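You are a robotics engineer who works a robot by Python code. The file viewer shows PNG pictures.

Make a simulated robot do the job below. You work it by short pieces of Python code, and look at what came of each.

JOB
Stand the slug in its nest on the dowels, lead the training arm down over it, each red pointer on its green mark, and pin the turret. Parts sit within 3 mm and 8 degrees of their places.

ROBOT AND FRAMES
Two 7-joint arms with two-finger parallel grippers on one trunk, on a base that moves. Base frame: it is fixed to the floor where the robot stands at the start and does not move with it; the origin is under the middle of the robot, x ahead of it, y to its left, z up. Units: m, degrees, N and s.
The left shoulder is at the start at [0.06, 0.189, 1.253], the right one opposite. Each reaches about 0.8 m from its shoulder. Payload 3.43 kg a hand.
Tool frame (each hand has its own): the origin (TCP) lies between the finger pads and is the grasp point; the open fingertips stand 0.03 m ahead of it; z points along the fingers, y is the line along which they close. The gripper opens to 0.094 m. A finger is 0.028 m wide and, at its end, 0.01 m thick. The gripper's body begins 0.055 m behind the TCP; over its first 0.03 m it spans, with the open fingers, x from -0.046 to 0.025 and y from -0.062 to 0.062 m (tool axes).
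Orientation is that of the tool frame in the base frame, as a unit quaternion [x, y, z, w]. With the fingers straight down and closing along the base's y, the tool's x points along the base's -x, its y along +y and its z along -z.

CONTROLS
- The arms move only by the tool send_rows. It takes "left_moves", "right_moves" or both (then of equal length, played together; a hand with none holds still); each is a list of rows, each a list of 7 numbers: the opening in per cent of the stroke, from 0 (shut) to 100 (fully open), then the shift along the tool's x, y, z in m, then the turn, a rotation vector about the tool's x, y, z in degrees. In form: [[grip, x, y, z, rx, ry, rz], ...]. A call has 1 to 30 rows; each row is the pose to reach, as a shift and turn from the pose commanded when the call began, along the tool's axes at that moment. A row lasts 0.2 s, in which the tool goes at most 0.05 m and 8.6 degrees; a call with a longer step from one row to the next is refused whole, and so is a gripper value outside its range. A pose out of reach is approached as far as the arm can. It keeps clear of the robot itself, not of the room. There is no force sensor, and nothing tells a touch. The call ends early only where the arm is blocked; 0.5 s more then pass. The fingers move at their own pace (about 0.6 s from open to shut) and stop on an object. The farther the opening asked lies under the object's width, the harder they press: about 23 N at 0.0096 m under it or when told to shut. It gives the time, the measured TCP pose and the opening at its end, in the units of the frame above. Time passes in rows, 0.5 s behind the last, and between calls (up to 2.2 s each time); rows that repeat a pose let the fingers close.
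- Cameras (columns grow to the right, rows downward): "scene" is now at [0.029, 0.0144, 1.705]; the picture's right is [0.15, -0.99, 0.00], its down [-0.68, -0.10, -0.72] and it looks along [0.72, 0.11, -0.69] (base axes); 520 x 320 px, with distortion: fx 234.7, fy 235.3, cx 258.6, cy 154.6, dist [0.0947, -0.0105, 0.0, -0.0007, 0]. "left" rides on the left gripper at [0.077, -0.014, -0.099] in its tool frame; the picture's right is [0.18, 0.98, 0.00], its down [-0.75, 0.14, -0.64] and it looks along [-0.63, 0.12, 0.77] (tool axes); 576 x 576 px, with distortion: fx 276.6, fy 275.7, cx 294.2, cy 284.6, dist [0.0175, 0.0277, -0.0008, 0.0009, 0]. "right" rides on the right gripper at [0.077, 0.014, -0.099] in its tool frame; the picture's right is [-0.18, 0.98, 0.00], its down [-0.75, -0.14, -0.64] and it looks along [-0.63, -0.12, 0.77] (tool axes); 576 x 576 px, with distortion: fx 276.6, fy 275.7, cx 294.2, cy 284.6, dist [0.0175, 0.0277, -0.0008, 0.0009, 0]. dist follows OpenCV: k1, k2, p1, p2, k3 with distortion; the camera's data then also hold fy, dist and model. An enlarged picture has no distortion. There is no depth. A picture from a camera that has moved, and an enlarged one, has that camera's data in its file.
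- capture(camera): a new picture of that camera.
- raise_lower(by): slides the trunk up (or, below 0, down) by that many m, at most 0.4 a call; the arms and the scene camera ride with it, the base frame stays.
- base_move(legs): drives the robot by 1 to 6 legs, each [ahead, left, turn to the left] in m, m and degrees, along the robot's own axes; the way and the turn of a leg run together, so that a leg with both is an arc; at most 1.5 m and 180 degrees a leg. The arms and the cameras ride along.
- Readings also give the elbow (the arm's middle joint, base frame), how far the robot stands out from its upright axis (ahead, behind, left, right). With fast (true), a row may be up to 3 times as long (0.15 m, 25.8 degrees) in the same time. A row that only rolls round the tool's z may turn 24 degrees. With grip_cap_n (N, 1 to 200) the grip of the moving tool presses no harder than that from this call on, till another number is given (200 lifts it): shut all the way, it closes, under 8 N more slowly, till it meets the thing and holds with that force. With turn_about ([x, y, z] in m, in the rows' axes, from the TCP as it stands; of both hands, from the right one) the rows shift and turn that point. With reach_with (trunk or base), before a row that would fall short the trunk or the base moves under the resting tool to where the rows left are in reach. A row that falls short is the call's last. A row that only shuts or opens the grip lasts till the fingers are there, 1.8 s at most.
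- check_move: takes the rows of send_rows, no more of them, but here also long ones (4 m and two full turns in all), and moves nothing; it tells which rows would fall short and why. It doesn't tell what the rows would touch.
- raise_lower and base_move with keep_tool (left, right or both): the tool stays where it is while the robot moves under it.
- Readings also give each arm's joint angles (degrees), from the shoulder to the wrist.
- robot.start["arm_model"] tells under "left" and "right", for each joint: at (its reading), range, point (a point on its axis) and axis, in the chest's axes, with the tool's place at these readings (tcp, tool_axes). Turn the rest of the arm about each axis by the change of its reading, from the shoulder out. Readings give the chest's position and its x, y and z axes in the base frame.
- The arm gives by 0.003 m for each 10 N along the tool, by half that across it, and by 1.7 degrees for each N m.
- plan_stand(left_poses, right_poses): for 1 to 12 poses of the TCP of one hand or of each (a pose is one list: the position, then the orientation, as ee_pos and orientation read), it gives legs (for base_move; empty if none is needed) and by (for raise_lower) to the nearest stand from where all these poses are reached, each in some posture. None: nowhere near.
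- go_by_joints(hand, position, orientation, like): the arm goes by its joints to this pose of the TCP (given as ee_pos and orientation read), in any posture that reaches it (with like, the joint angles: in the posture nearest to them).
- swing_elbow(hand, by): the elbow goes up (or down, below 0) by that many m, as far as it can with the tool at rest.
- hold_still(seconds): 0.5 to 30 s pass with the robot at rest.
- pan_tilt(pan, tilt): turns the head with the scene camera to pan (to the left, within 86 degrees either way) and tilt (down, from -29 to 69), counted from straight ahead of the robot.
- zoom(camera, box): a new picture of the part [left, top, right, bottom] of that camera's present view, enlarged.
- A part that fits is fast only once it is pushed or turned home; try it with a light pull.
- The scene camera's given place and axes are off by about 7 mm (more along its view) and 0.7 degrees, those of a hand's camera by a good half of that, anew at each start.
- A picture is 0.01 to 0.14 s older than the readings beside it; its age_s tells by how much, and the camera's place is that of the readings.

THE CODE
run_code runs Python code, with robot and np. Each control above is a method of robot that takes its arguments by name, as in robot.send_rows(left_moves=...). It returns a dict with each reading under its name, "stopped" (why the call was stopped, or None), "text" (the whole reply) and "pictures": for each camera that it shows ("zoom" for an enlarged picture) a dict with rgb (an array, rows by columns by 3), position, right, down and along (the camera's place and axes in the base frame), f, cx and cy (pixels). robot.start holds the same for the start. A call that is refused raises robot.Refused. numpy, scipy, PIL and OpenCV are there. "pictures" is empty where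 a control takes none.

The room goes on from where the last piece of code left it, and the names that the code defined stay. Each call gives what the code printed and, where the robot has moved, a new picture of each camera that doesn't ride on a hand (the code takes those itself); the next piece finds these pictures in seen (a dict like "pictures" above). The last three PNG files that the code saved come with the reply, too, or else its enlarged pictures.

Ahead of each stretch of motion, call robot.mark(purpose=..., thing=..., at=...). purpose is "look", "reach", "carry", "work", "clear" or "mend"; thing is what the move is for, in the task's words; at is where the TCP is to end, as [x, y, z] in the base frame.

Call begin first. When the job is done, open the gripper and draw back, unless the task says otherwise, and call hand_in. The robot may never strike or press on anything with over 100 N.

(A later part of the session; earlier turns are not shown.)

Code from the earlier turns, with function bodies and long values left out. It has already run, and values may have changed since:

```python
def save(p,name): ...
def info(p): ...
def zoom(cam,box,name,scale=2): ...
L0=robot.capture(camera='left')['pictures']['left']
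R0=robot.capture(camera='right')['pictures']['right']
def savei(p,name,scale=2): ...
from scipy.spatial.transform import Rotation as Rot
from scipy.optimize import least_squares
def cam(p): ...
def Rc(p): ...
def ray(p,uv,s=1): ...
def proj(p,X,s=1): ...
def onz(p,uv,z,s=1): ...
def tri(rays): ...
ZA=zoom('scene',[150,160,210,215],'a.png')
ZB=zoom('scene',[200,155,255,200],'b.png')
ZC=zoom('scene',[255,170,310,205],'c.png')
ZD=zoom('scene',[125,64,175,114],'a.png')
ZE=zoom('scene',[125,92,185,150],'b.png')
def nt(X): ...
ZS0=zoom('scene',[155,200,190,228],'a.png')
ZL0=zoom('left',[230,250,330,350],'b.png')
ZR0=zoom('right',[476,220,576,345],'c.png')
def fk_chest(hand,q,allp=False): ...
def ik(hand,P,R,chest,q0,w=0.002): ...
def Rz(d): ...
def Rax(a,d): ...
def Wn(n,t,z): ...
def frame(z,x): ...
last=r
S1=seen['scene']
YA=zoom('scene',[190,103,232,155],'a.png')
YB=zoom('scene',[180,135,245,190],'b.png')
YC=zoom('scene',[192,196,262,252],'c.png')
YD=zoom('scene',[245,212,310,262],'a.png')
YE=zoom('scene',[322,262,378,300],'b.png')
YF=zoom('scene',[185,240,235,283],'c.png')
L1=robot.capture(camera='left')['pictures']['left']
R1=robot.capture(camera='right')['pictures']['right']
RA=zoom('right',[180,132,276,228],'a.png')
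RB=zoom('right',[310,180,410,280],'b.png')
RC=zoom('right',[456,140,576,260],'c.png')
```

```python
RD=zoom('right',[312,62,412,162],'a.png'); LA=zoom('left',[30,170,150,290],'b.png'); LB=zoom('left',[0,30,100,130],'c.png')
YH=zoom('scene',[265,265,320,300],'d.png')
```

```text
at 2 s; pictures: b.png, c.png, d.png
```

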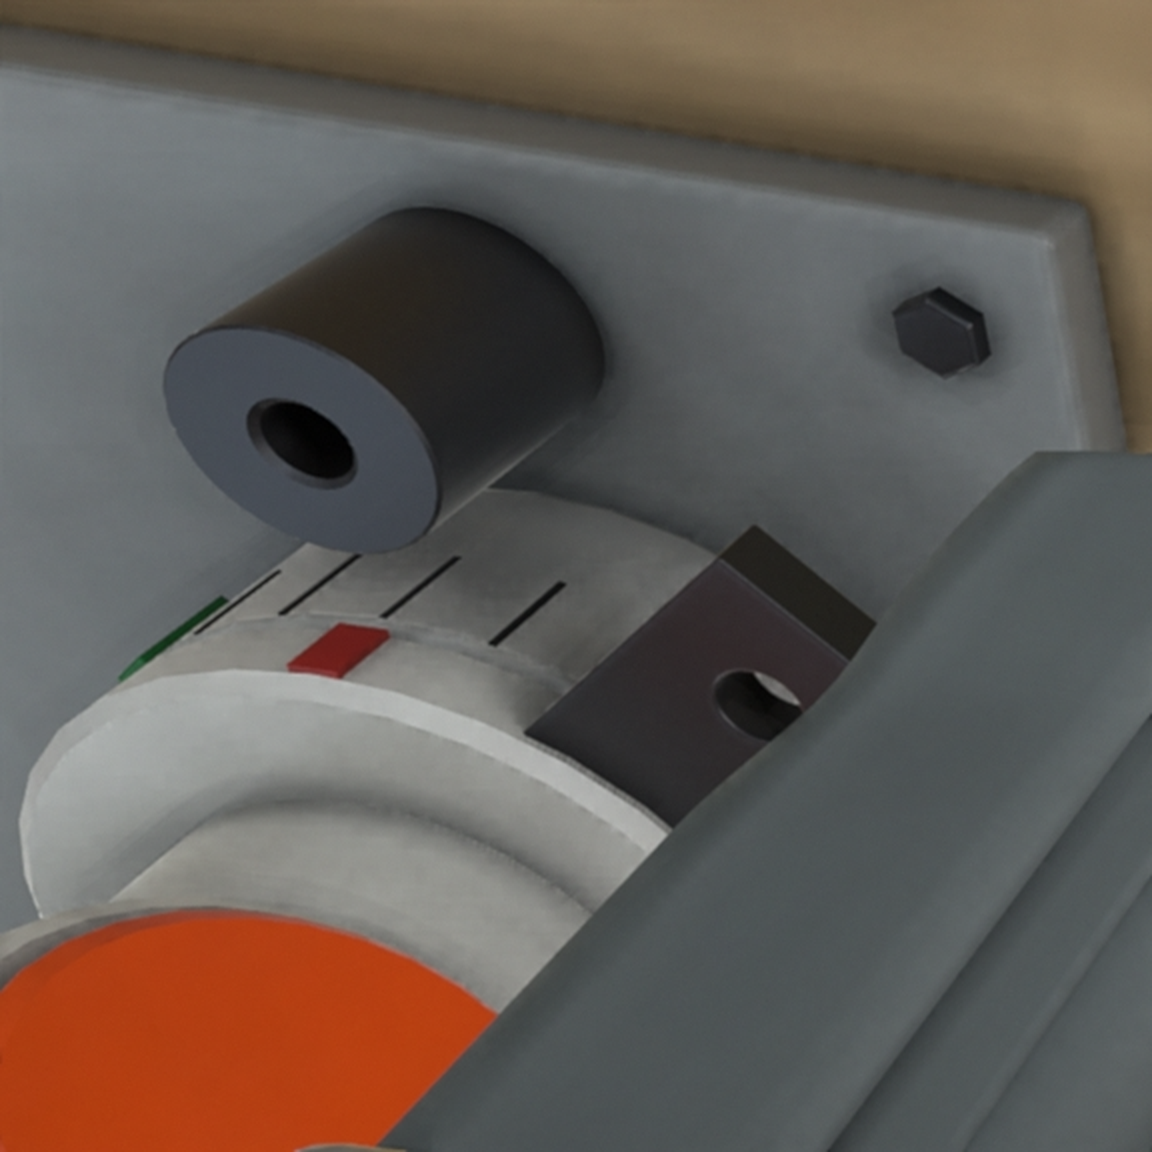

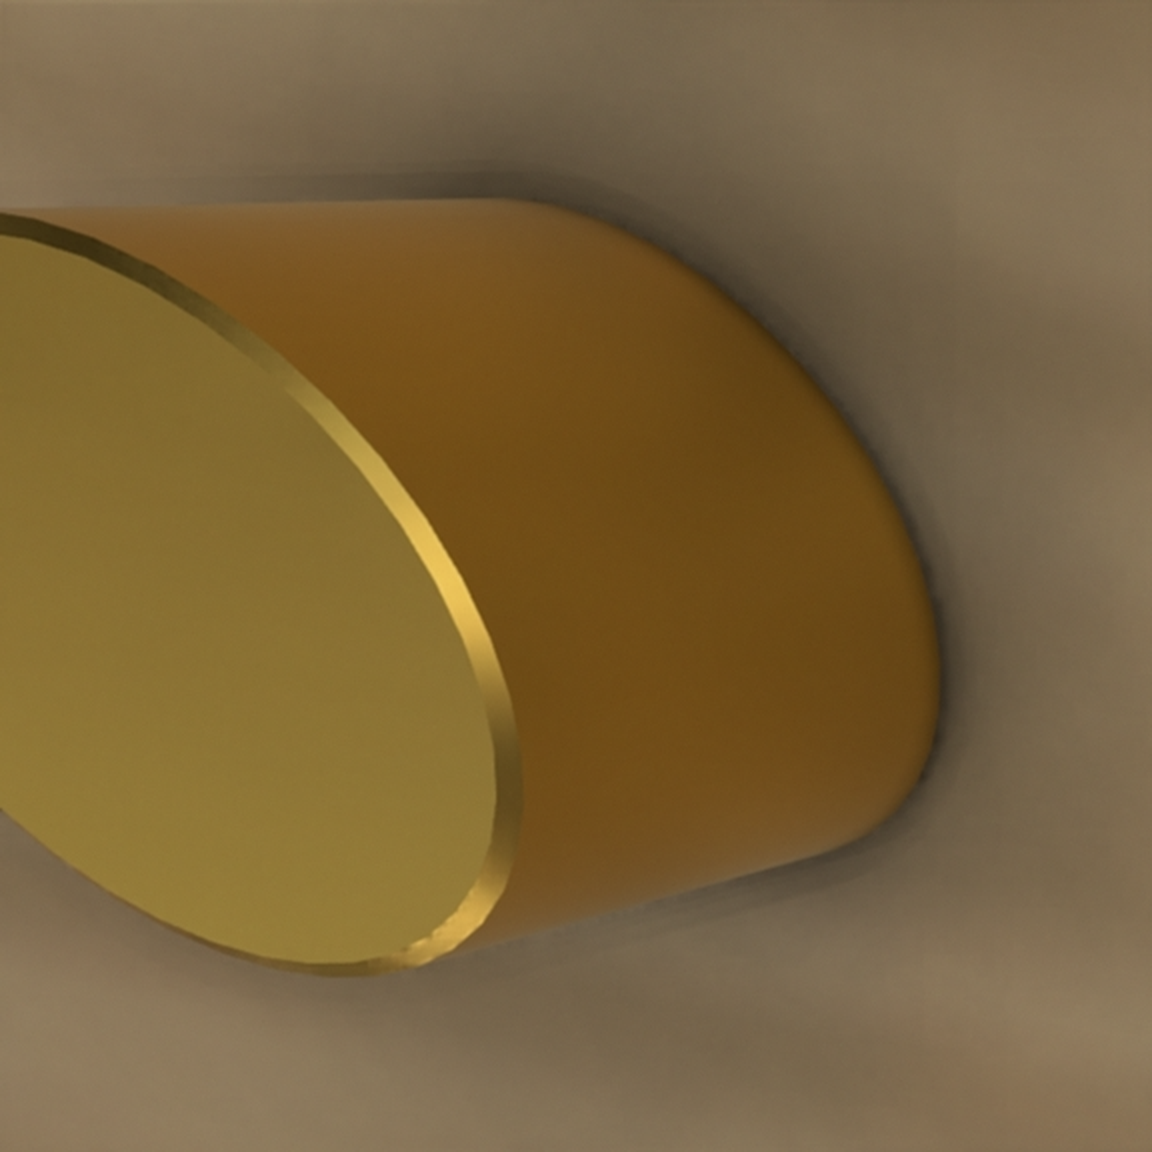

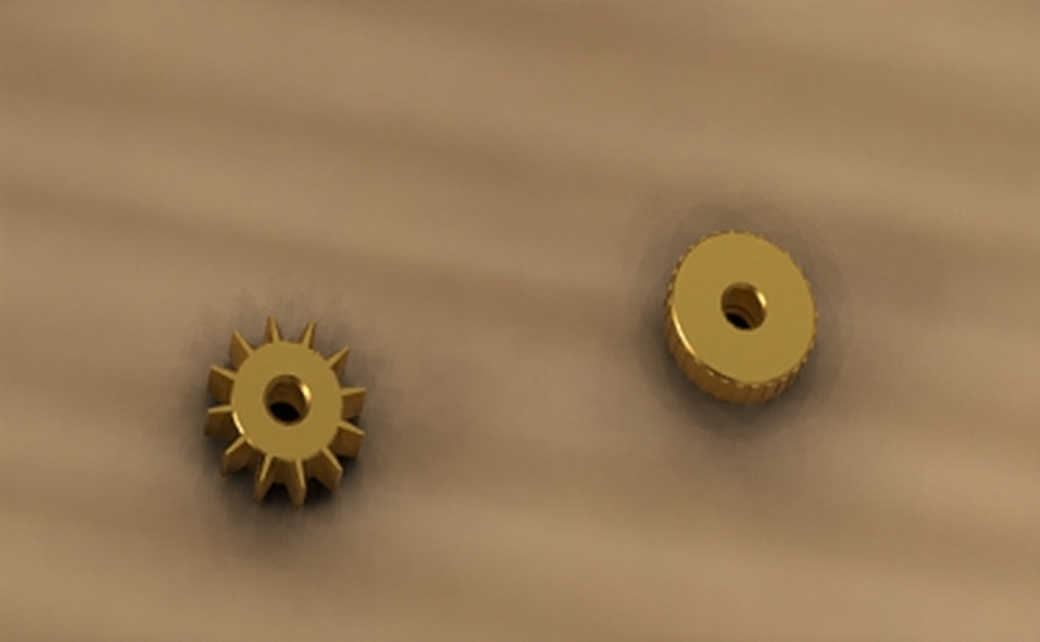

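```python
OBS=[]  # (pic, camname, group, pointname, uv(2x), sigma px)
def add(p,c,g,d,sig=2.0):
    for k,uv in d.items(): OBS.append((cam(p),c,g,k,np.array(uv,float),sig))
add(ZA,'scene','S0',dict(bFL=(327,449),post=(457,361),lug0=(323,326),pin0=(811,275),d1=(990,103),lTL=(989,205),lBL=(992,231)))
add(ZB,'scene','S0',dict(d1=(427,195),d2=(640,163),bBR=(675,117),bFR=(744,435),lTL=(425,320),lBL=(429,350),lTR=(678,281),lBR=(683,311),pin0=(208,403)))
add(ZC,'scene','S0',dict(c1=(549,175),c2=(712,283),c3=(479,509),c4=(313,393),h1=(604,252),h2=(423,423)))
add(ZS0,'scene','S0',dict(slug0=(464,277)),3)
add(ZL0,'left','L0',dict(slug0=(397,560),bFL=(897,879)),3)
add(ZR0,'right','R0',dict(gear=(588,308),d1=(907,1000),lBL=(875,785),lTL=(876,822)))
add(YC,'scene','S1',dict(bFL=(259,516),post=(415,471),lug0=(288,384),pin0=(820,506)))
add(YD,'scene','S1',dict(d1=(496,124),d2=(738,157),bBR=(790,89),bFR=(779,549),lTL=(460,270),lBL=(456,311),lTR=(748,309),lBR=(746,351),pin0=(199,361)))
add(YE,'scene','S1',dict(c2=(794,312),c3=(422,554),c4=(245,293),h1=(658,215),h2=(376,393)))
add(YF,'scene','S1',dict(slug0=(450,403),bFL=(427,24)),3)
add(YH,'scene','S1',dict(gear=(287,398)))
add(RA,'right','R1',dict(c3=(596,127),c4=(981,472),c1=(508,1038),c2=(139,763),h2=(734,382),h1=(376,840)))
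add(RB,'right','R1',dict(bFR=(491,184),bBR=(555,1088),d2=(680,945),lBR=(595,568),lTR=(599,651)))
add(RC,'right','R1',dict(pin0=(420,467)))
add(LA,'left','L1',dict(post=(302,442),bFL=(934,338),lug0=(760,706)),3)
add(R1,'right','R1',dict(gear=(789,187)),1.0)
# training arm features (start pose)
add(ZD,'scene','S0',dict(fA1=(352,78),fA2=(403,53),fB1=(498,176),fB2=(550,153),kA1=(352,185),kB1=(517,291),kB2=(593,257),kB1b=(527,375),kB2b=(600,329),capW=(329,567)),4)
add(YA,'scene','S1',dict(fA1=(466,45),fA2=(527,22),fB1=(585,207),fB2=(652,180),kA1=(447,154),kB1=(580,326),kB2=(679,286),kB1b=(579,395),kB2b=(675,354),capW=(334,543)),4)
add(ZE,'scene','S0',dict(capW=(305,186),capE=(378,525)),4)
add(YB,'scene','S1',dict(capW=(326,140),capE=(352,456)),4)
add(ZA,'scene','S0',dict(capS=(351,179)),4); add(YC,'scene','S1',dict(capS=(350,247)),4)
SAMEZ=[['bFL','bFR','bBR'],['d1','d2'],['lTL','lBL','lTR','lBR'],['c1','c2','c3','c4','h1','h2']]
CAMS=['scene','left','right']
PRI={'scene':(0.005,0.5),'left':(0.0025,0.25),'right':(0.0025,0.25)}
def corr(p,e,g=None):
    R=Rc(p); q=dict(p); pos=np.array(p['position'],float)+R@e[:3]; R2=R@Rot.from_rotvec(np.radians(e[3:6])).as_matrix()
    if g is not None:
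        pos=pos+g[:3]; R2=Rot.from_rotvec(np.radians(g[3:])).as_matrix()@R2
    q['position']=pos;q['right'],q['down'],q['along']=R2.T; return q
EXTRA=[]
def BA(verbose=True):
    global CE,GE,PT
    names=sorted({o[3] for o in OBS}); groups=sorted({o[2] for o in OBS})
    X0=[]
    for n in names:
        rs=[ray(o[0],o[4],2) for o in OBS if o[3]==n]
        if n in PT: X0.append(PT[n])
        elif len({o[2] for o in OBS if o[3]==n})>1: X0.append(tri(rs)[0])
        else: X0.append(rs[0][0]+rs[0][1]*0.3)
    x0=np.r_[np.concatenate([CE.get(c,np.zeros(6)) for c in CAMS]),np.concatenate([GE.get(g,np.zeros(6)) for g in groups]),np.ravel(X0)]
    ng=len(groups)
    bypic={}
    for o in OBS: bypic.setdefault((o[1],o[2],o[0]['f'],o[0]['cx'],o[0]['cy']),[]).append(o)
    def un(x):
        return {c:x[6*i:6*i+6] for i,c in enumerate(CAMS)},{g:x[18+6*i:24+6*i] for i,g in enumerate(groups)},{n:x[18+6*ng+3*i:21+6*ng+3*i] for i,n in enumerate(names)}
    def f(x,det=False):
        ce,ge,pt=un(x); res=[];D=[]
        for k,os_ in bypic.items():
            p=corr(os_[0][0],ce[k[0]],ge[k[1]])
            d=proj(p,[pt[o[3]] for o in os_],2)-np.array([o[4] for o in os_])
            res.append((d/np.array([o[5] for o in os_])[:,None]).ravel())
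            if det: D+=[(k[1],o[3],dd.round(1)) for o,dd in zip(os_,d) if np.linalg.norm(dd)>1.8*o[5]]
        for c in CAMS: res.append(np.r_[ce[c][:3]/PRI[c][0],ce[c][3:]/PRI[c][1]])
        for g in groups: res.append(np.r_[ge[g][:3]/0.0004,ge[g][3:]/0.06])
        for s in SAMEZ: res.append([(pt[a][2]-pt[s[0]][2])/0.0001 for a in s[1:]])
        for ex in EXTRA: res.append(np.atleast_1d(ex(pt,ce,ge)))
        return D if det else np.concatenate(res)
    s=least_squares(f,x0,x_scale='jac',loss='soft_l1',f_scale=2)
    CE,GE,PT=un(s.x)
    sd=np.sqrt(np.diag(np.linalg.pinv(s.jac.T@s.jac))); SD=un(sd)
    print('cost',s.cost,len(s.fun)-len(x0))
    if verbose:
        for c in CAMS: print(c,(CE[c][:3]*1000).round(1),CE[c][3:].round(2),'+-',(SD[0][c][:3]*1000).round(1),SD[0][c][3:].round(2))
        print({g:np.r_[GE[g][:3]*1000,GE[g][3:]].round(2).tolist() for g in groups})
        for n in names: print(n,PT[n],nt(PT[n]),(SD[2][n]*1000).round(1))
        print(f(s.x,True))
CE={};GE={};PT={}
BA()
```

```text
cost 16.530463945255608 99
scene [ -3.4  -1.7 -10.3] [-0.19  0.28 -0.67] +- [2.8 2.6 2.9] [0.14 0.15 0.19]
left [0.7 2.6 4.1] [-0.14 -0.03  0.19] +- [1.8 2.  2.3] [0.21 0.22 0.19]
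right [ 1.1 -0.5  0.3] [-0.13  0.15  0.48] +- [2.2 2.  2.1] [0.19 0.16 0.17]
{'L0': [0.15, -0.15, 0.08, -0.02, -0.02, -0.02], 'L1': [-0.11, 0.15, -0.11, 0.02, 0.02, 0.01], 'R0': [0.06, 0.04, 0.1, 0.02, -0.03, 0.01], 'R1': [-0.05, -0.03, -0.12, -0.01, 0.02, -0.02], 'S0': [0.04, -0.03, -0.07, -0.02, 0.01, -0.0], 'S1': [-0.08, 0.02, 0.11, 0.01, -0.0, 0.01]}
bBR [0.8208 0.23   0.8668] [ 0.8496 -0.0691  0.8668] [3.3 2.3 2.6]
bFL [0.5631 0.5002 0.8668] [0.7017 0.2738 0.8668] [2.2 1.8 2.6]
bFR [0.6864 0.1782 0.8668] [ 0.7056 -0.071   0.8668] [2.7 2.2 2.6]
c1 [ 0.7529 -0.0037  0.8656] [ 0.7048 -0.2647  0.8656] [3.1 2.7 2.6]
c2 [ 0.7241 -0.0467  0.8656] [ 0.663  -0.295   0.8656] [3.1 2.7 2.6]
c3 [0.646  0.0052 0.8656] [ 0.6077 -0.2193  0.8656] [2.8 2.5 2.6]
c4 [0.6746 0.0481 0.8656] [ 0.6494 -0.1889  0.8656] [2.8 2.4 2.6]
capE [0.6631 0.5644 1.1043] [0.8178 0.2993 1.1043] [4.9 4.9 6.1]
capS [0.617  0.4909 0.9578] [0.749  0.2463 0.9578] [4.2 3.9 6.7]
capW [0.6456 0.5254 1.26  ] [0.7878 0.2688 1.26  ] [3.6 3.5 3.6]
d1 [0.7571 0.3003 0.8819] [0.8143 0.019  0.8819] [2.9 2.2 2.7]
d2 [0.7827 0.2331 0.8819] [ 0.815  -0.053   0.8819] [3.1 2.2 2.7]
fA1 [0.6934 0.5045 1.3738] [0.8254 0.2326 1.3738] [5.3 4.7 4. ]
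fA2 [0.7043 0.4962 1.3761] [0.8327 0.221  1.3761] [5.6 4.8 4. ]
fB1 [0.6698 0.4574 1.3635] [0.7868 0.1966 1.3635] [4.8 4.  3.8]
fB2 [0.6857 0.4523 1.3623] [0.8    0.1863 1.3623] [5.1 4.1 3.9]
gear [0.5663 0.1901 0.8634] [ 0.597  -0.0182  0.8634] [2.4 2.  2.5]
h1 [ 0.7293 -0.0194  0.8656] [ 0.6773 -0.2712  0.8656] [3.1 2.7 2.6]
h2 [0.6694 0.0206 0.8656] [ 0.635  -0.2129  0.8656] [2.8 2.5 2.6]
kA1 [0.6879 0.5103 1.3477] [0.8222 0.24   1.3477] [5.2 4.6 4.1]
kB1 [0.6656 0.4595 1.3349] [0.7837 0.2    1.3349] [4.7 3.9 4. ]
kB1b [0.6746 0.4706 1.3055] [0.796  0.2073 1.3055] [4.8 4.  4.2]
kB2 [0.6904 0.4521 1.3321] [0.8044 0.1845 1.3321] [5.1 4.  4.1]
kB2b [0.6924 0.4573 1.3102] [0.808  0.1887 1.3102] [5.1 4.  4.3]
lBL [0.7066 0.2876 0.8636] [0.7625 0.0246 0.8636] [2.7 2.1 2.6]
lBR [0.7368 0.209  0.8636] [ 0.7635 -0.0596  0.8636] [2.9 2.2 2.6]
lTL [0.7189 0.2922 0.8636] [0.7756 0.0247 0.8636] [2.8 2.1 2.6]
lTR [0.749  0.2136 0.8636] [ 0.7766 -0.0595  0.8636] [3.  2.2 2.6]
lug0 [0.5901 0.5034 0.9047] [0.7281 0.2674 0.9047] [2.3 1.8 2.6]
pin0 [0.6339 0.3318 0.9156] [0.7097 0.0912 0.9156] [2.4 1.9 2.5]
post [0.5895 0.4544 0.8946] [0.7106 0.2217 0.8946] [2.3 1.9 2.6]
slug0 [0.4866 0.4271 0.8995] [0.6045 0.2318 0.8995] [2.1 1.7 2.7]
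[]
at 2 s; pictures: none, as the robot has not moved
```

```python
from scipy.spatial.transform import Slerp
from scipy.interpolate import CubicSpline
def pose(hand,r=None):
    r=r or last
    return np.array(r[hand+'_ee_pos'],float),Rot.from_quat(r[hand+'_orientation']).as_matrix()
def hx(h): return np.array([np.cos(np.radians(h)),np.sin(np.radians(h)),0])
def downR(h): return frame([0,0,-1],hx(h))   # tool x (camera side) toward heading h
def torows(hand,poses,ref=None):
    P0,R0=ref or pose(hand)
    return [[float(g)]+(R0.T@(np.array(P)-P0)).tolist()+np.degrees(Rot.from_matrix(R0.T@R).as_rotvec()).tolist() for P,R,g in poses]
def smooth(keys,v=0.04,w=7.5,nmin=2,rnd=0.35,ease=0.75):
    # keys: list of (P,R,grip); corners rounded; returns poses (without the first)
    Ps=np.array([k[0] for k in keys],float); Rs=Rot.from_matrix([k[1] for k in keys]); gs=np.array([k[2] for k in keys],float)
    seg=[max(np.linalg.norm(Ps[i+1]-Ps[i])/v,np.degrees((Rs[i].inv()*Rs[i+1]).magnitude())/w,1e-3) for i in range(len(keys)-1)]
    s=np.r_[0,np.cumsum(seg)]; sl=Slerp(s,Rs)
    def lin(t): return np.array([np.interp(t,s,Ps[:,i]) for i in range(3)])
    def at(t):
        P=lin(t);R=sl(t)
        for i in range(1,len(keys)-1):
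            h=min(seg[i-1],seg[i])*rnd
            if abs(t-s[i])<h:
                a=(t-s[i]+h)/(2*h); P=(1-a)**2*lin(s[i]-h)+2*a*(1-a)*Ps[i]+a*a*lin(s[i]+h)
        return P,R.as_matrix(),np.interp(t,s,gs)
    T=s[-1]; ramp=min(2.0*ease/0.75,T); n=max(nmin,int(np.ceil(T+ramp)))
    tt=np.linspace(0,n,2001); vel=np.minimum(1,np.minimum(tt,n-tt)/min(ramp,n/2)); c=np.cumsum(vel); c=(c-c[0])/(c[-1]-c[0])*T
    return [at(min(T,np.interp(i,tt,c))) for i in range(1,n+1)]
GRIP={'left':100,'right':100}
def show(r,hands=('left','right')):
    print('t',r['time_s'],'stopped',r['stopped'],'chest',r['chest position'])
    for h in hands: print(h,r[h+'_ee_pos'],nt(np.array(r[h+'_ee_pos'])),r[h+'_orientation'],'w',r[h+'_gripper_width'],r[h+'_joint angles'])
def send(hand,poses,ref=None,**kw):
    global last
    rows=torows(hand,poses,ref)
    r=robot.send_rows(**{hand+'_moves':rows},**kw); last=r; GRIP[hand]=poses[-1][2]; show(r,(hand,))
    P,R=pose(hand); print('rows',len(rows),'err mm',((P-poses[-1][0])*1000).round(1),'deg',np.degrees(Rot.from_matrix(R@poses[-1][1].T).as_rotvec()).round(2))
    extra=[l for l in r['text'].split('\n') if not any(l.startswith(k) for k in ('time_s','left_','right_','trunk','robot x','stands','chest','head'))]
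    if extra: print(extra)
    return r
def cur(hand): return (*pose(hand),GRIP[hand])
def check(hand,poses):
    r=robot.check_move(**{hand+'_moves':torows(hand,poses)}); print(r['text'])
nc=(PT['h1']+PT['h2'])/2; d=PT['h2']-PT['h1']; nh=np.degrees(np.arctan2(d[1],d[0])); print(nc,nh)
hov=np.array([nc[0],nc[1],0.945])
ps=smooth([cur('right'),(hov,downR(nh),80)])
check('right',ps)
robot.mark(purpose='reach',thing='nest',at=[float(nc[0]),float(nc[1]),0.885])
send('right',ps)
R2=robot.capture(camera='right')['pictures']['right']; savei(R2,'a.png'); print(info(R2))
```

```text
[0.6994 0.0006 0.8656] 146.30887824602752
every row is in reach
t 5.3 stopped None chest [0.2761, 0.1057, 1.2528]
right [0.6988, 0.0011, 0.9448] [ 0.6558 -0.2414  0.9448] [0.287, 0.958, 0.002, -0.001] w 0.0749 [11.0, 34.0, 32.1, 109.1, 4.0, 4.7, 38.8]
rows 10 err mm [-0.6  0.5 -0.2] deg [0.25 0.04 0.34]
["right joints allow a turn about the tool's z of: [290.0, -210.0]"]
{'position': [0.6413, 0.0565, 1.0446], 'right': [0.6946, 0.7194, 0.0024], 'down': [0.5522, -0.5353, 0.6392], 'along': [0.4612, -0.4426, -0.7691], 'f': 276.6, 'cx': 294.2, 'cy': 284.6, 'fy': 275.7, 'dist': [0.0175, 0.0277, -0.0008, 0.0009, 0.0], 'model': 'radial', 'age_s': 0.03}
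at 5 s; pictures: scene, a.png
```

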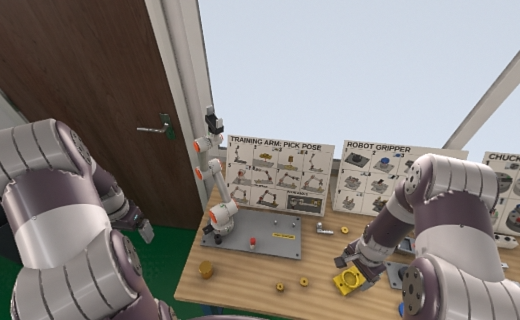

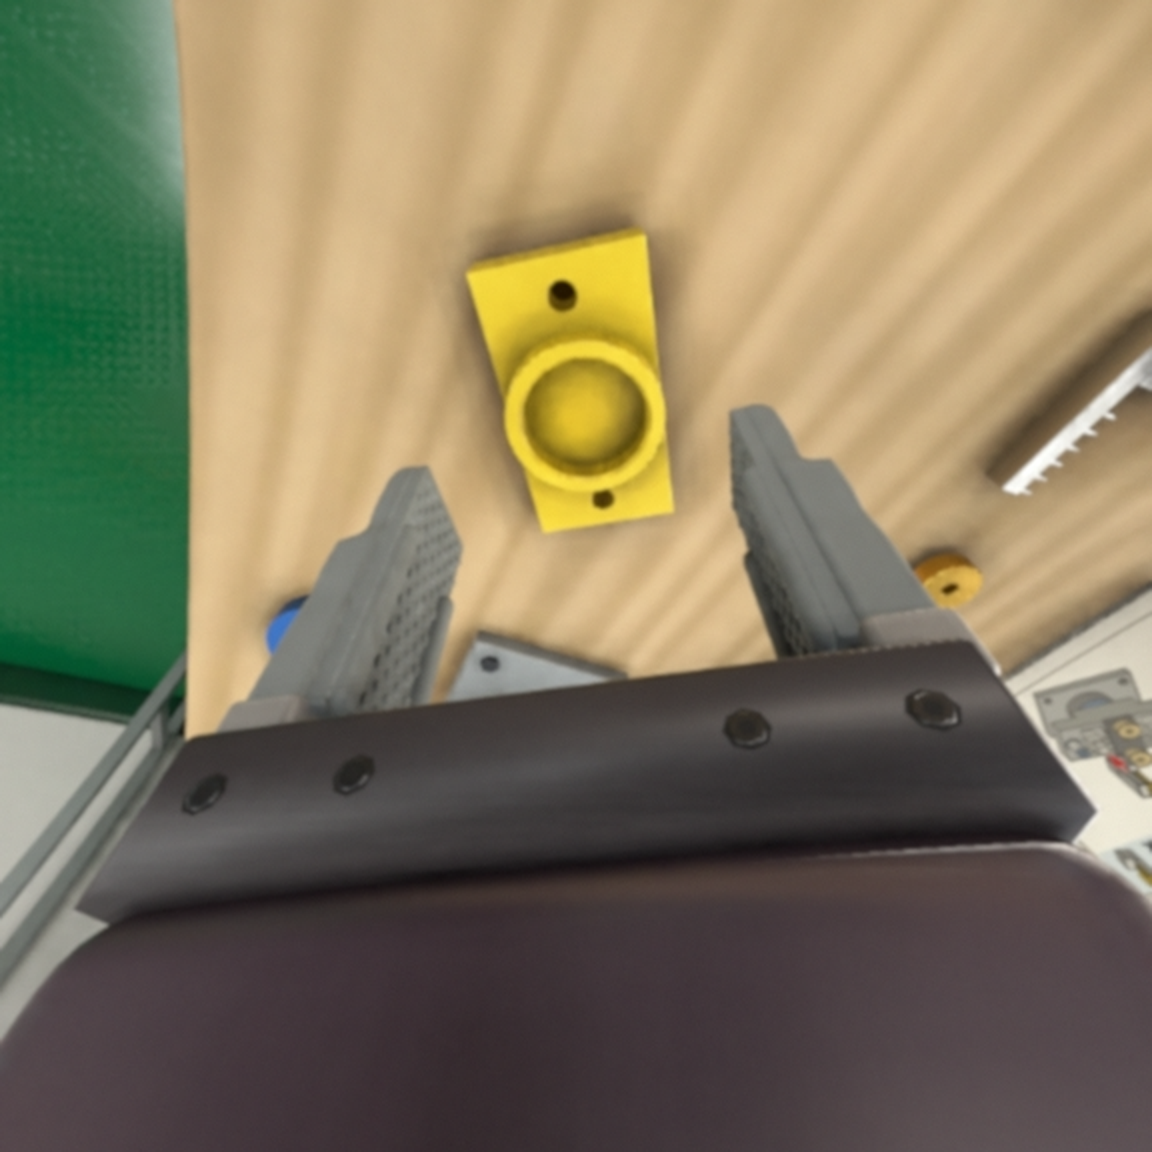

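```python
RE=zoom('right',[205,105,375,275],'a.png')
print(proj(corr(cam(RE),CE['right']),[PT[k] for k in ['c1','c2','c3','c4','h1','h2']],2).round(0))
RF=zoom('right',[165,220,265,320],'b.png'); RG=zoom('right',[335,190,435,290],'c.png')
```

```text
[[ 883. 1030.]
 [ 445. 1099.]
 [ 185.  239.]
 [ 778.  112.]
 [ 643.  988.]
 [ 504.  313.]]
at 5 s; pictures: a.png, b.png, c.png
```

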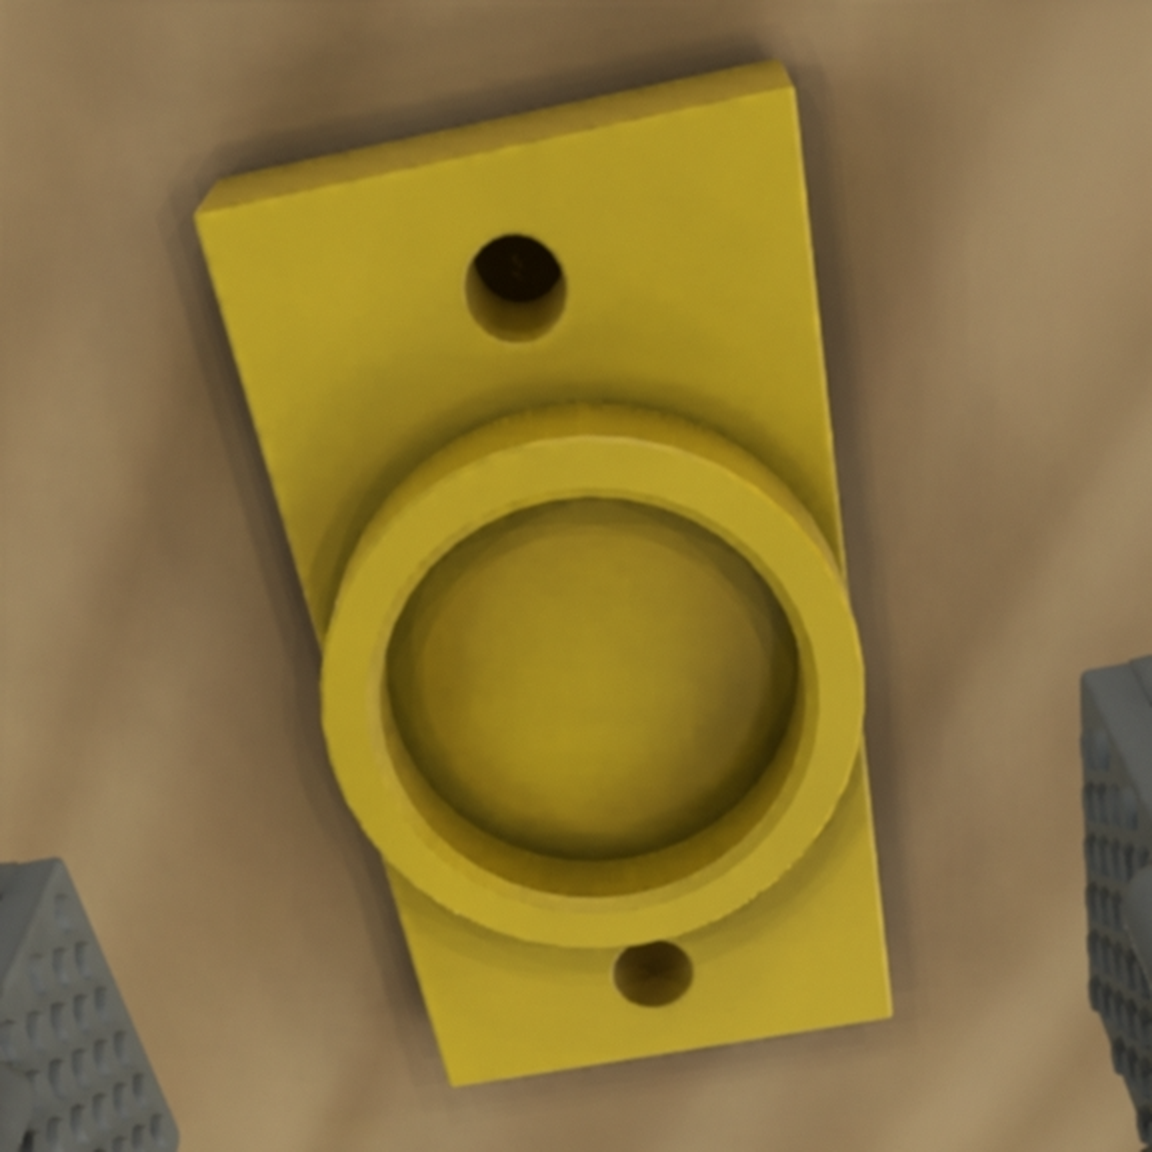

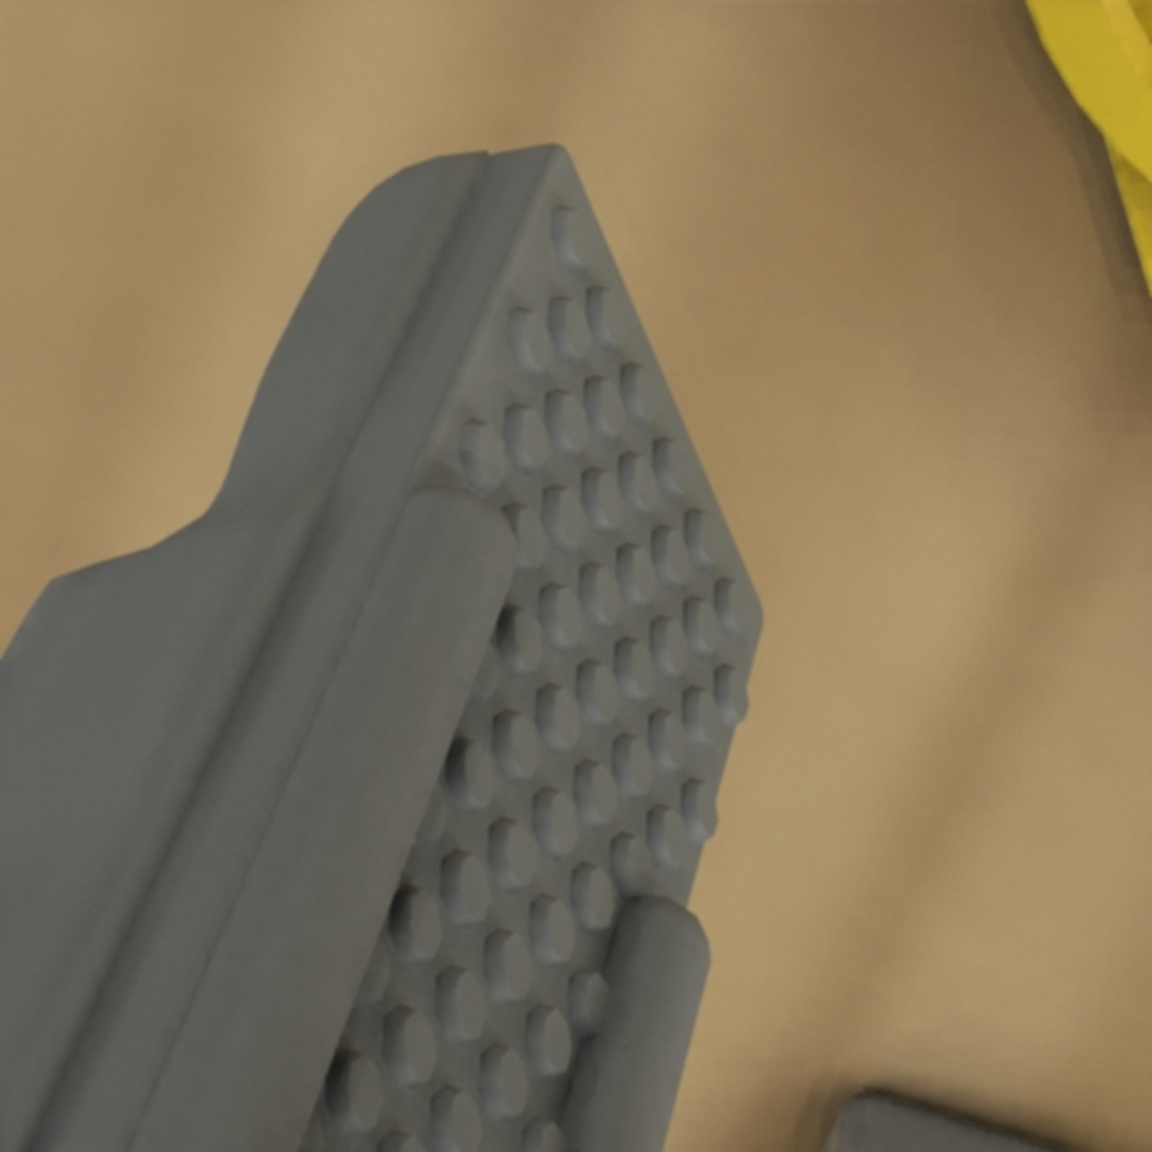

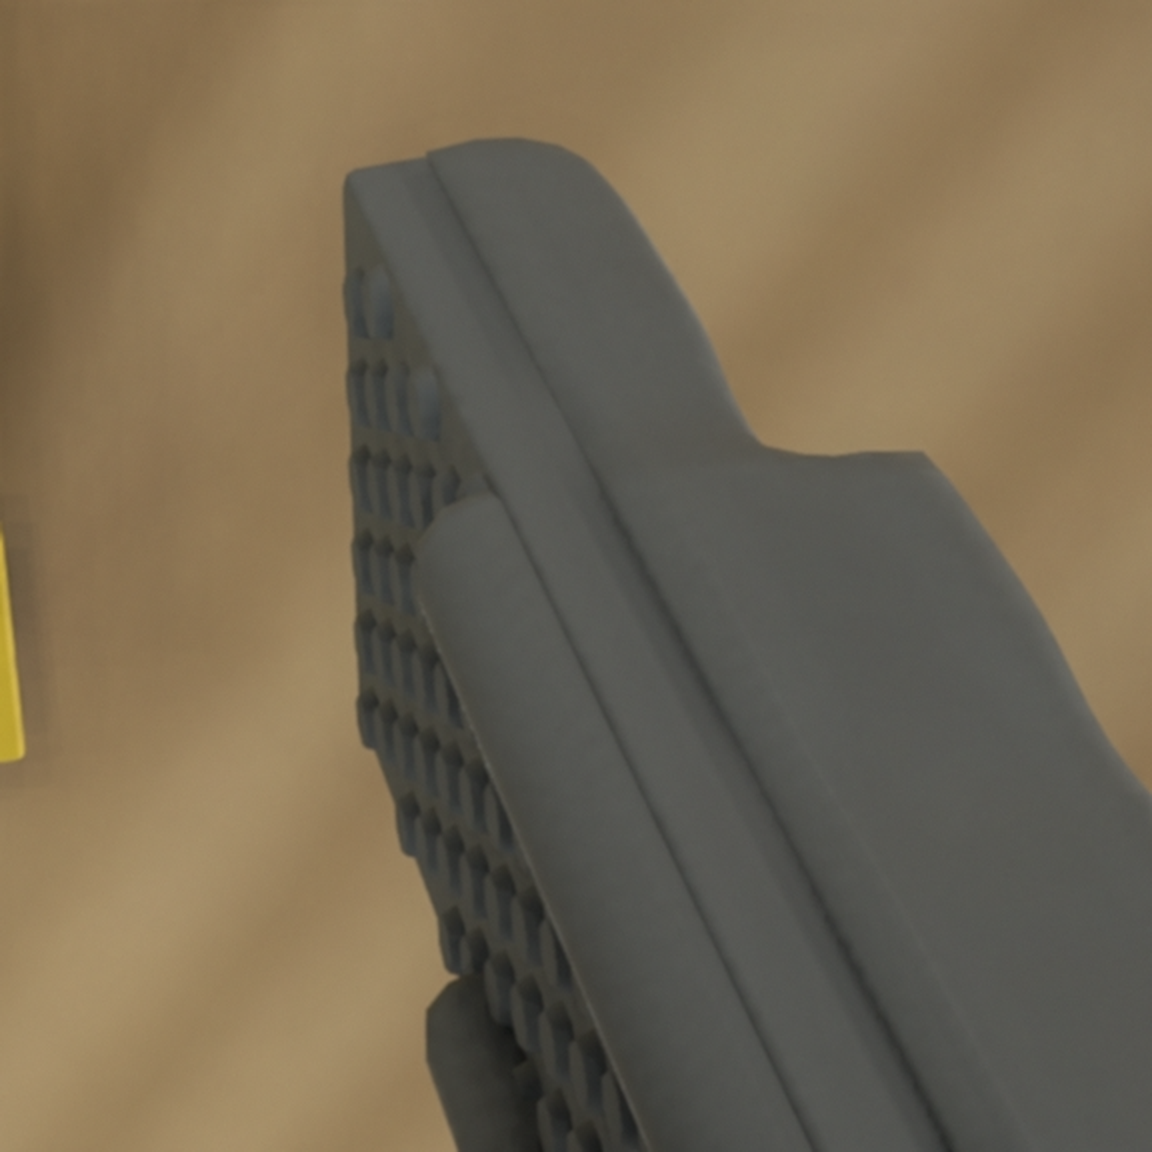

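```python
MOUNTS={'left':[],'right':[]}
def addmount(hand,p,r):
    P,R=pose(hand,r); MOUNTS[hand].append((R.T@(np.array(p['position'])-P),R.T@Rc(p)))
def mount(hand):
    return np.mean([m[0] for m in MOUNTS[hand]],0),Rot.from_matrix([m[1] for m in MOUNTS[hand]]).mean().as_matrix()
r_stand=dict(left_ee_pos=[0.4266,0.6242,1.0531],left_orientation=[-0.177,0.984,0.0,-0.002],right_ee_pos=[0.6249,0.0809,1.1494],right_orientation=[-0.177,0.984,-0.002,-0.001])
addmount('left',L0,robot.start);addmount('right',R0,robot.start);addmount('left',L1,r_stand);addmount('right',R1,r_stand);addmount('right',R2,last)
for h in MOUNTS:
    for m in MOUNTS[h]: print(h,m[0],m[1].T.ravel())
add(RE,'right','R2',dict(c1=(892,1017),c2=(453,1087),c3=(195,213),c4=(794,85),h1=(653,973),h2=(516,287)))
LC=zoom('left',[150,180,250,280],'a.png'); LD=zoom('left',[350,215,450,315],'b.png')
```

```text
left [ 0.0791 -0.0126 -0.1002] [ 0.1839  0.9829 -0.     -0.7538  0.141  -0.6418 -0.6309  0.1181  0.7668]
left [ 0.0768 -0.0157 -0.1   ] [ 0.1834  0.983   0.0024 -0.7522  0.1419 -0.6436 -0.633   0.1161  0.7654]
right [ 0.0786  0.0147 -0.1006] [-0.1837  0.983   0.0017 -0.7547 -0.1399 -0.641  -0.6299 -0.1191  0.7674]
right [ 0.0774  0.0146 -0.1002] [-0.1832  0.9831 -0.0019 -0.7542 -0.1417 -0.6411 -0.6306 -0.116   0.7673]
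right [ 0.0788  0.015  -0.0995] [-0.1846  0.9828  0.0002 -0.7536 -0.1414 -0.642  -0.6309 -0.1186  0.7668]
at 5 s; pictures: a.png, b.png
```

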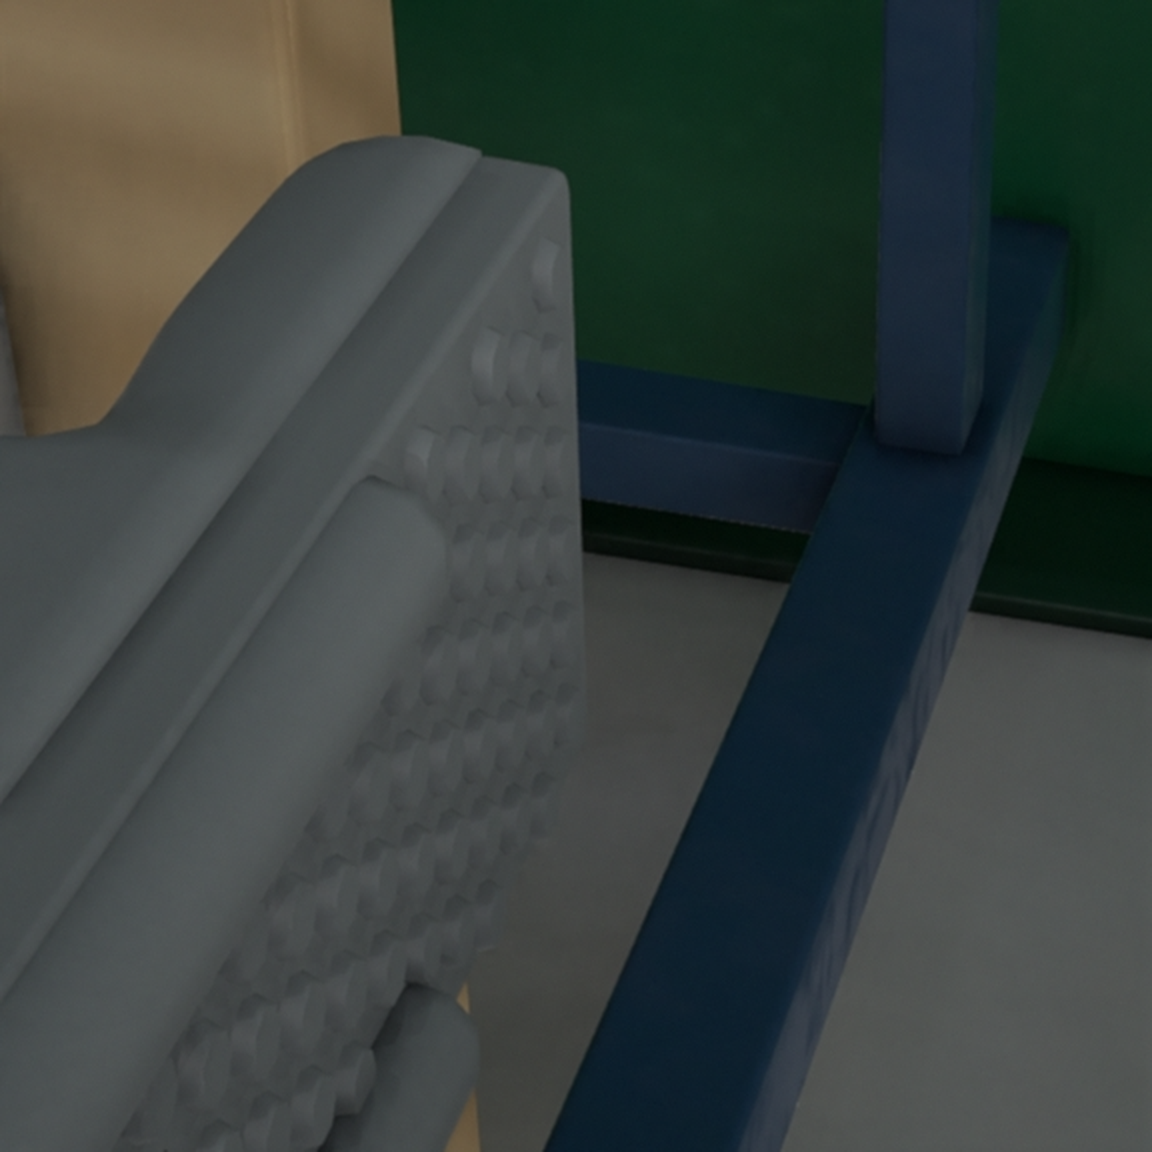

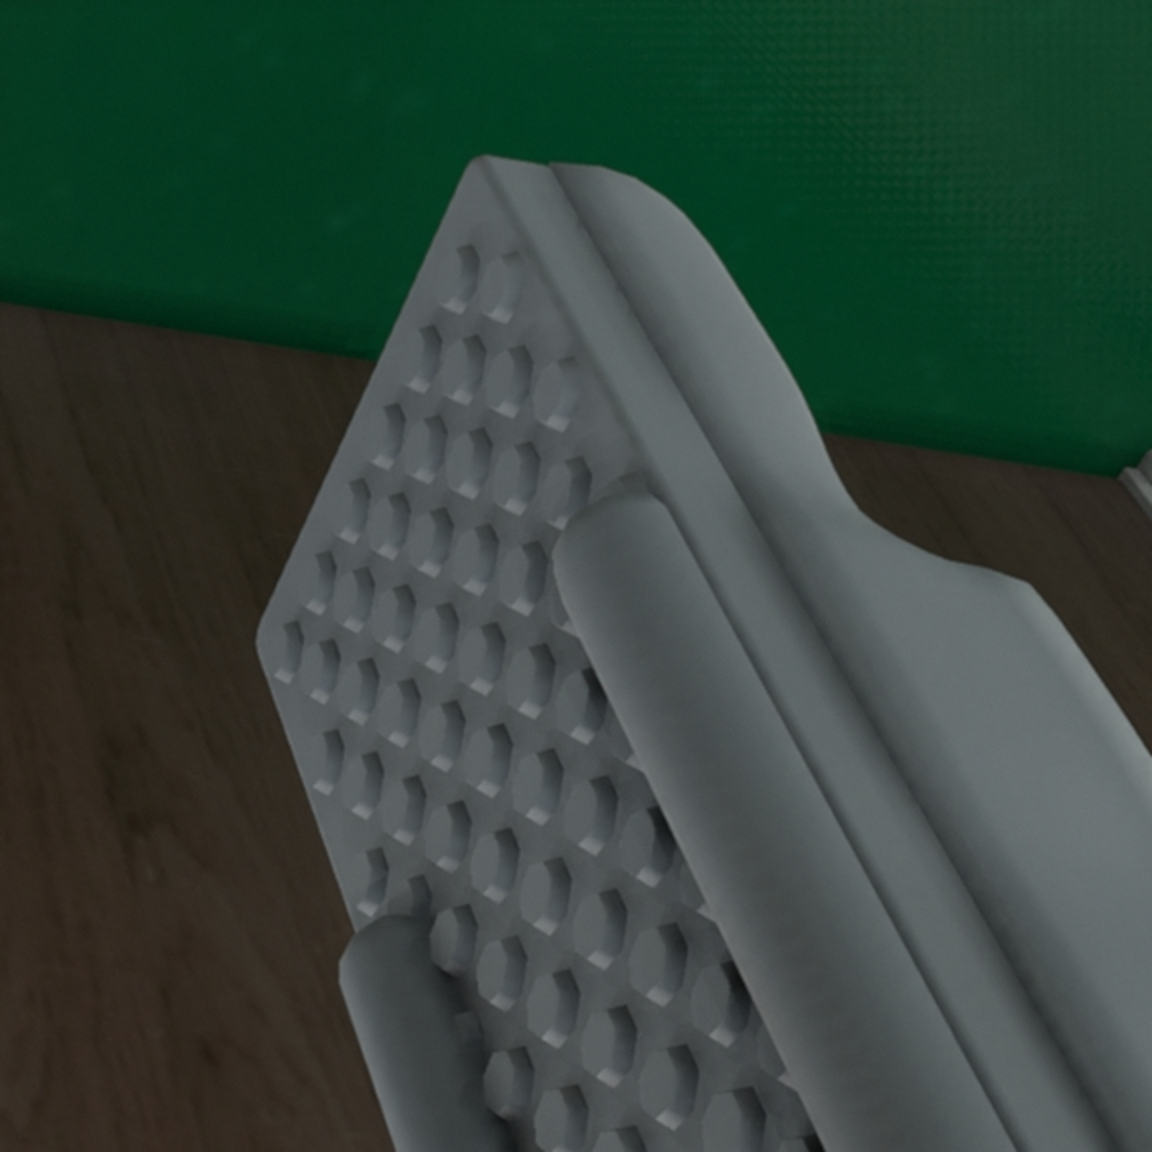

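```python
print(info(L1)); print(info(LC)); print(last['left_ee_pos'],last['left_orientation'],r_stand['left_ee_pos'])
print(info(S1)); print(info(seen['scene']))
print(last['text'])
```

```text
{'position': [0.3605, 0.5828, 1.1534], 'right': [-0.5145, 0.8575, -0.001], 'down': [0.6581, 0.3956, 0.6407], 'along': [0.5498, 0.3289, -0.7678], 'f': 276.6, 'cx': 294.2, 'cy': 284.6, 'fy': 275.7, 'dist': [0.0175, 0.0277, -0.0008, 0.0009, 0.0], 'model': 'radial', 'age_s': 0.022}
{'position': [0.359, 0.5841, 1.1536], 'right': [-0.5166, 0.8562, -0.0019], 'down': [0.6577, 0.3982, 0.6396], 'along': [0.5484, 0.3291, -0.7688], 'f': 1594.3, 'cx': 828.4, 'cy': 602.1, 'age_s': 0.021}
[0.4252, 0.6229, 1.0551] [-0.177, 0.984, 0.0, -0.001] [0.4266, 0.6242, 1.0531]
{'position': [0.298, 0.1295, 1.705], 'right': [0.4821, -0.8761, 0.0008], 'down': [-0.6038, -0.333, -0.7242], 'along': [0.6348, 0.3487, -0.6895], 'f': 234.7, 'cx': 258.6, 'cy': 154.6, 'fy': 235.3, 'dist': [0.0947, -0.0105, 0.0, -0.0007, 0.0], 'model': 'radial', 'age_s': 0.047}
{'position': [0.2975, 0.1283, 1.705], 'right': [0.4821, -0.8761, 0.0003], 'down': [-0.6036, -0.3324, -0.7247], 'along': [0.635, 0.3492, -0.6891], 'f': 234.7, 'cx': 258.6, 'cy': 154.6, 'fy': 235.3, 'dist': [0.0947, -0.0105, 0.0, -0.0007, 0.0], 'model': 'radial', 'age_s': 0.046}
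time_s: 5.3
left_ee_pos: [0.4252, 0.6229, 1.0551]
left_orientation: [-0.177, 0.984, 0.0, -0.001]
left_gripper_width: 0.0941
left_joint angles: [43.0, 20.9, 27.2, 103.5, 0.0, 28.5, -43.0]
left_elbow: [0.3536, 0.4805, 1.4815]
right_ee_pos: [0.6988, 0.0011, 0.9448]
right_orientation: [0.287, 0.958, 0.002, -0.001]
right_gripper_width: 0.0749
right_joint angles: [11.0, 34.0, 32.1, 109.1, 4.0, 4.7, 38.8]
right_elbow: [0.6443, -0.0117, 1.4168]
right joints allow a turn about the tool's z of: [290.0, -210.0]
trunk travel left (down, up): [-0.825, 0.165]
robot x, y, heading: [0.2745, 0.1054, 20.3]
stands out: [0.415, 0.248, 0.495, 0.294]
chest position: [0.2761, 0.1057, 1.2528]
chest axes: [[0.9372, 0.3488, -0.0014], [-0.3488, 0.9372, -0.0005], [0.0012, 0.001, 1.0]]
head pan, tilt: [8.4, 43.5]
at 5 s; pictures: none, as the robot has not moved
```

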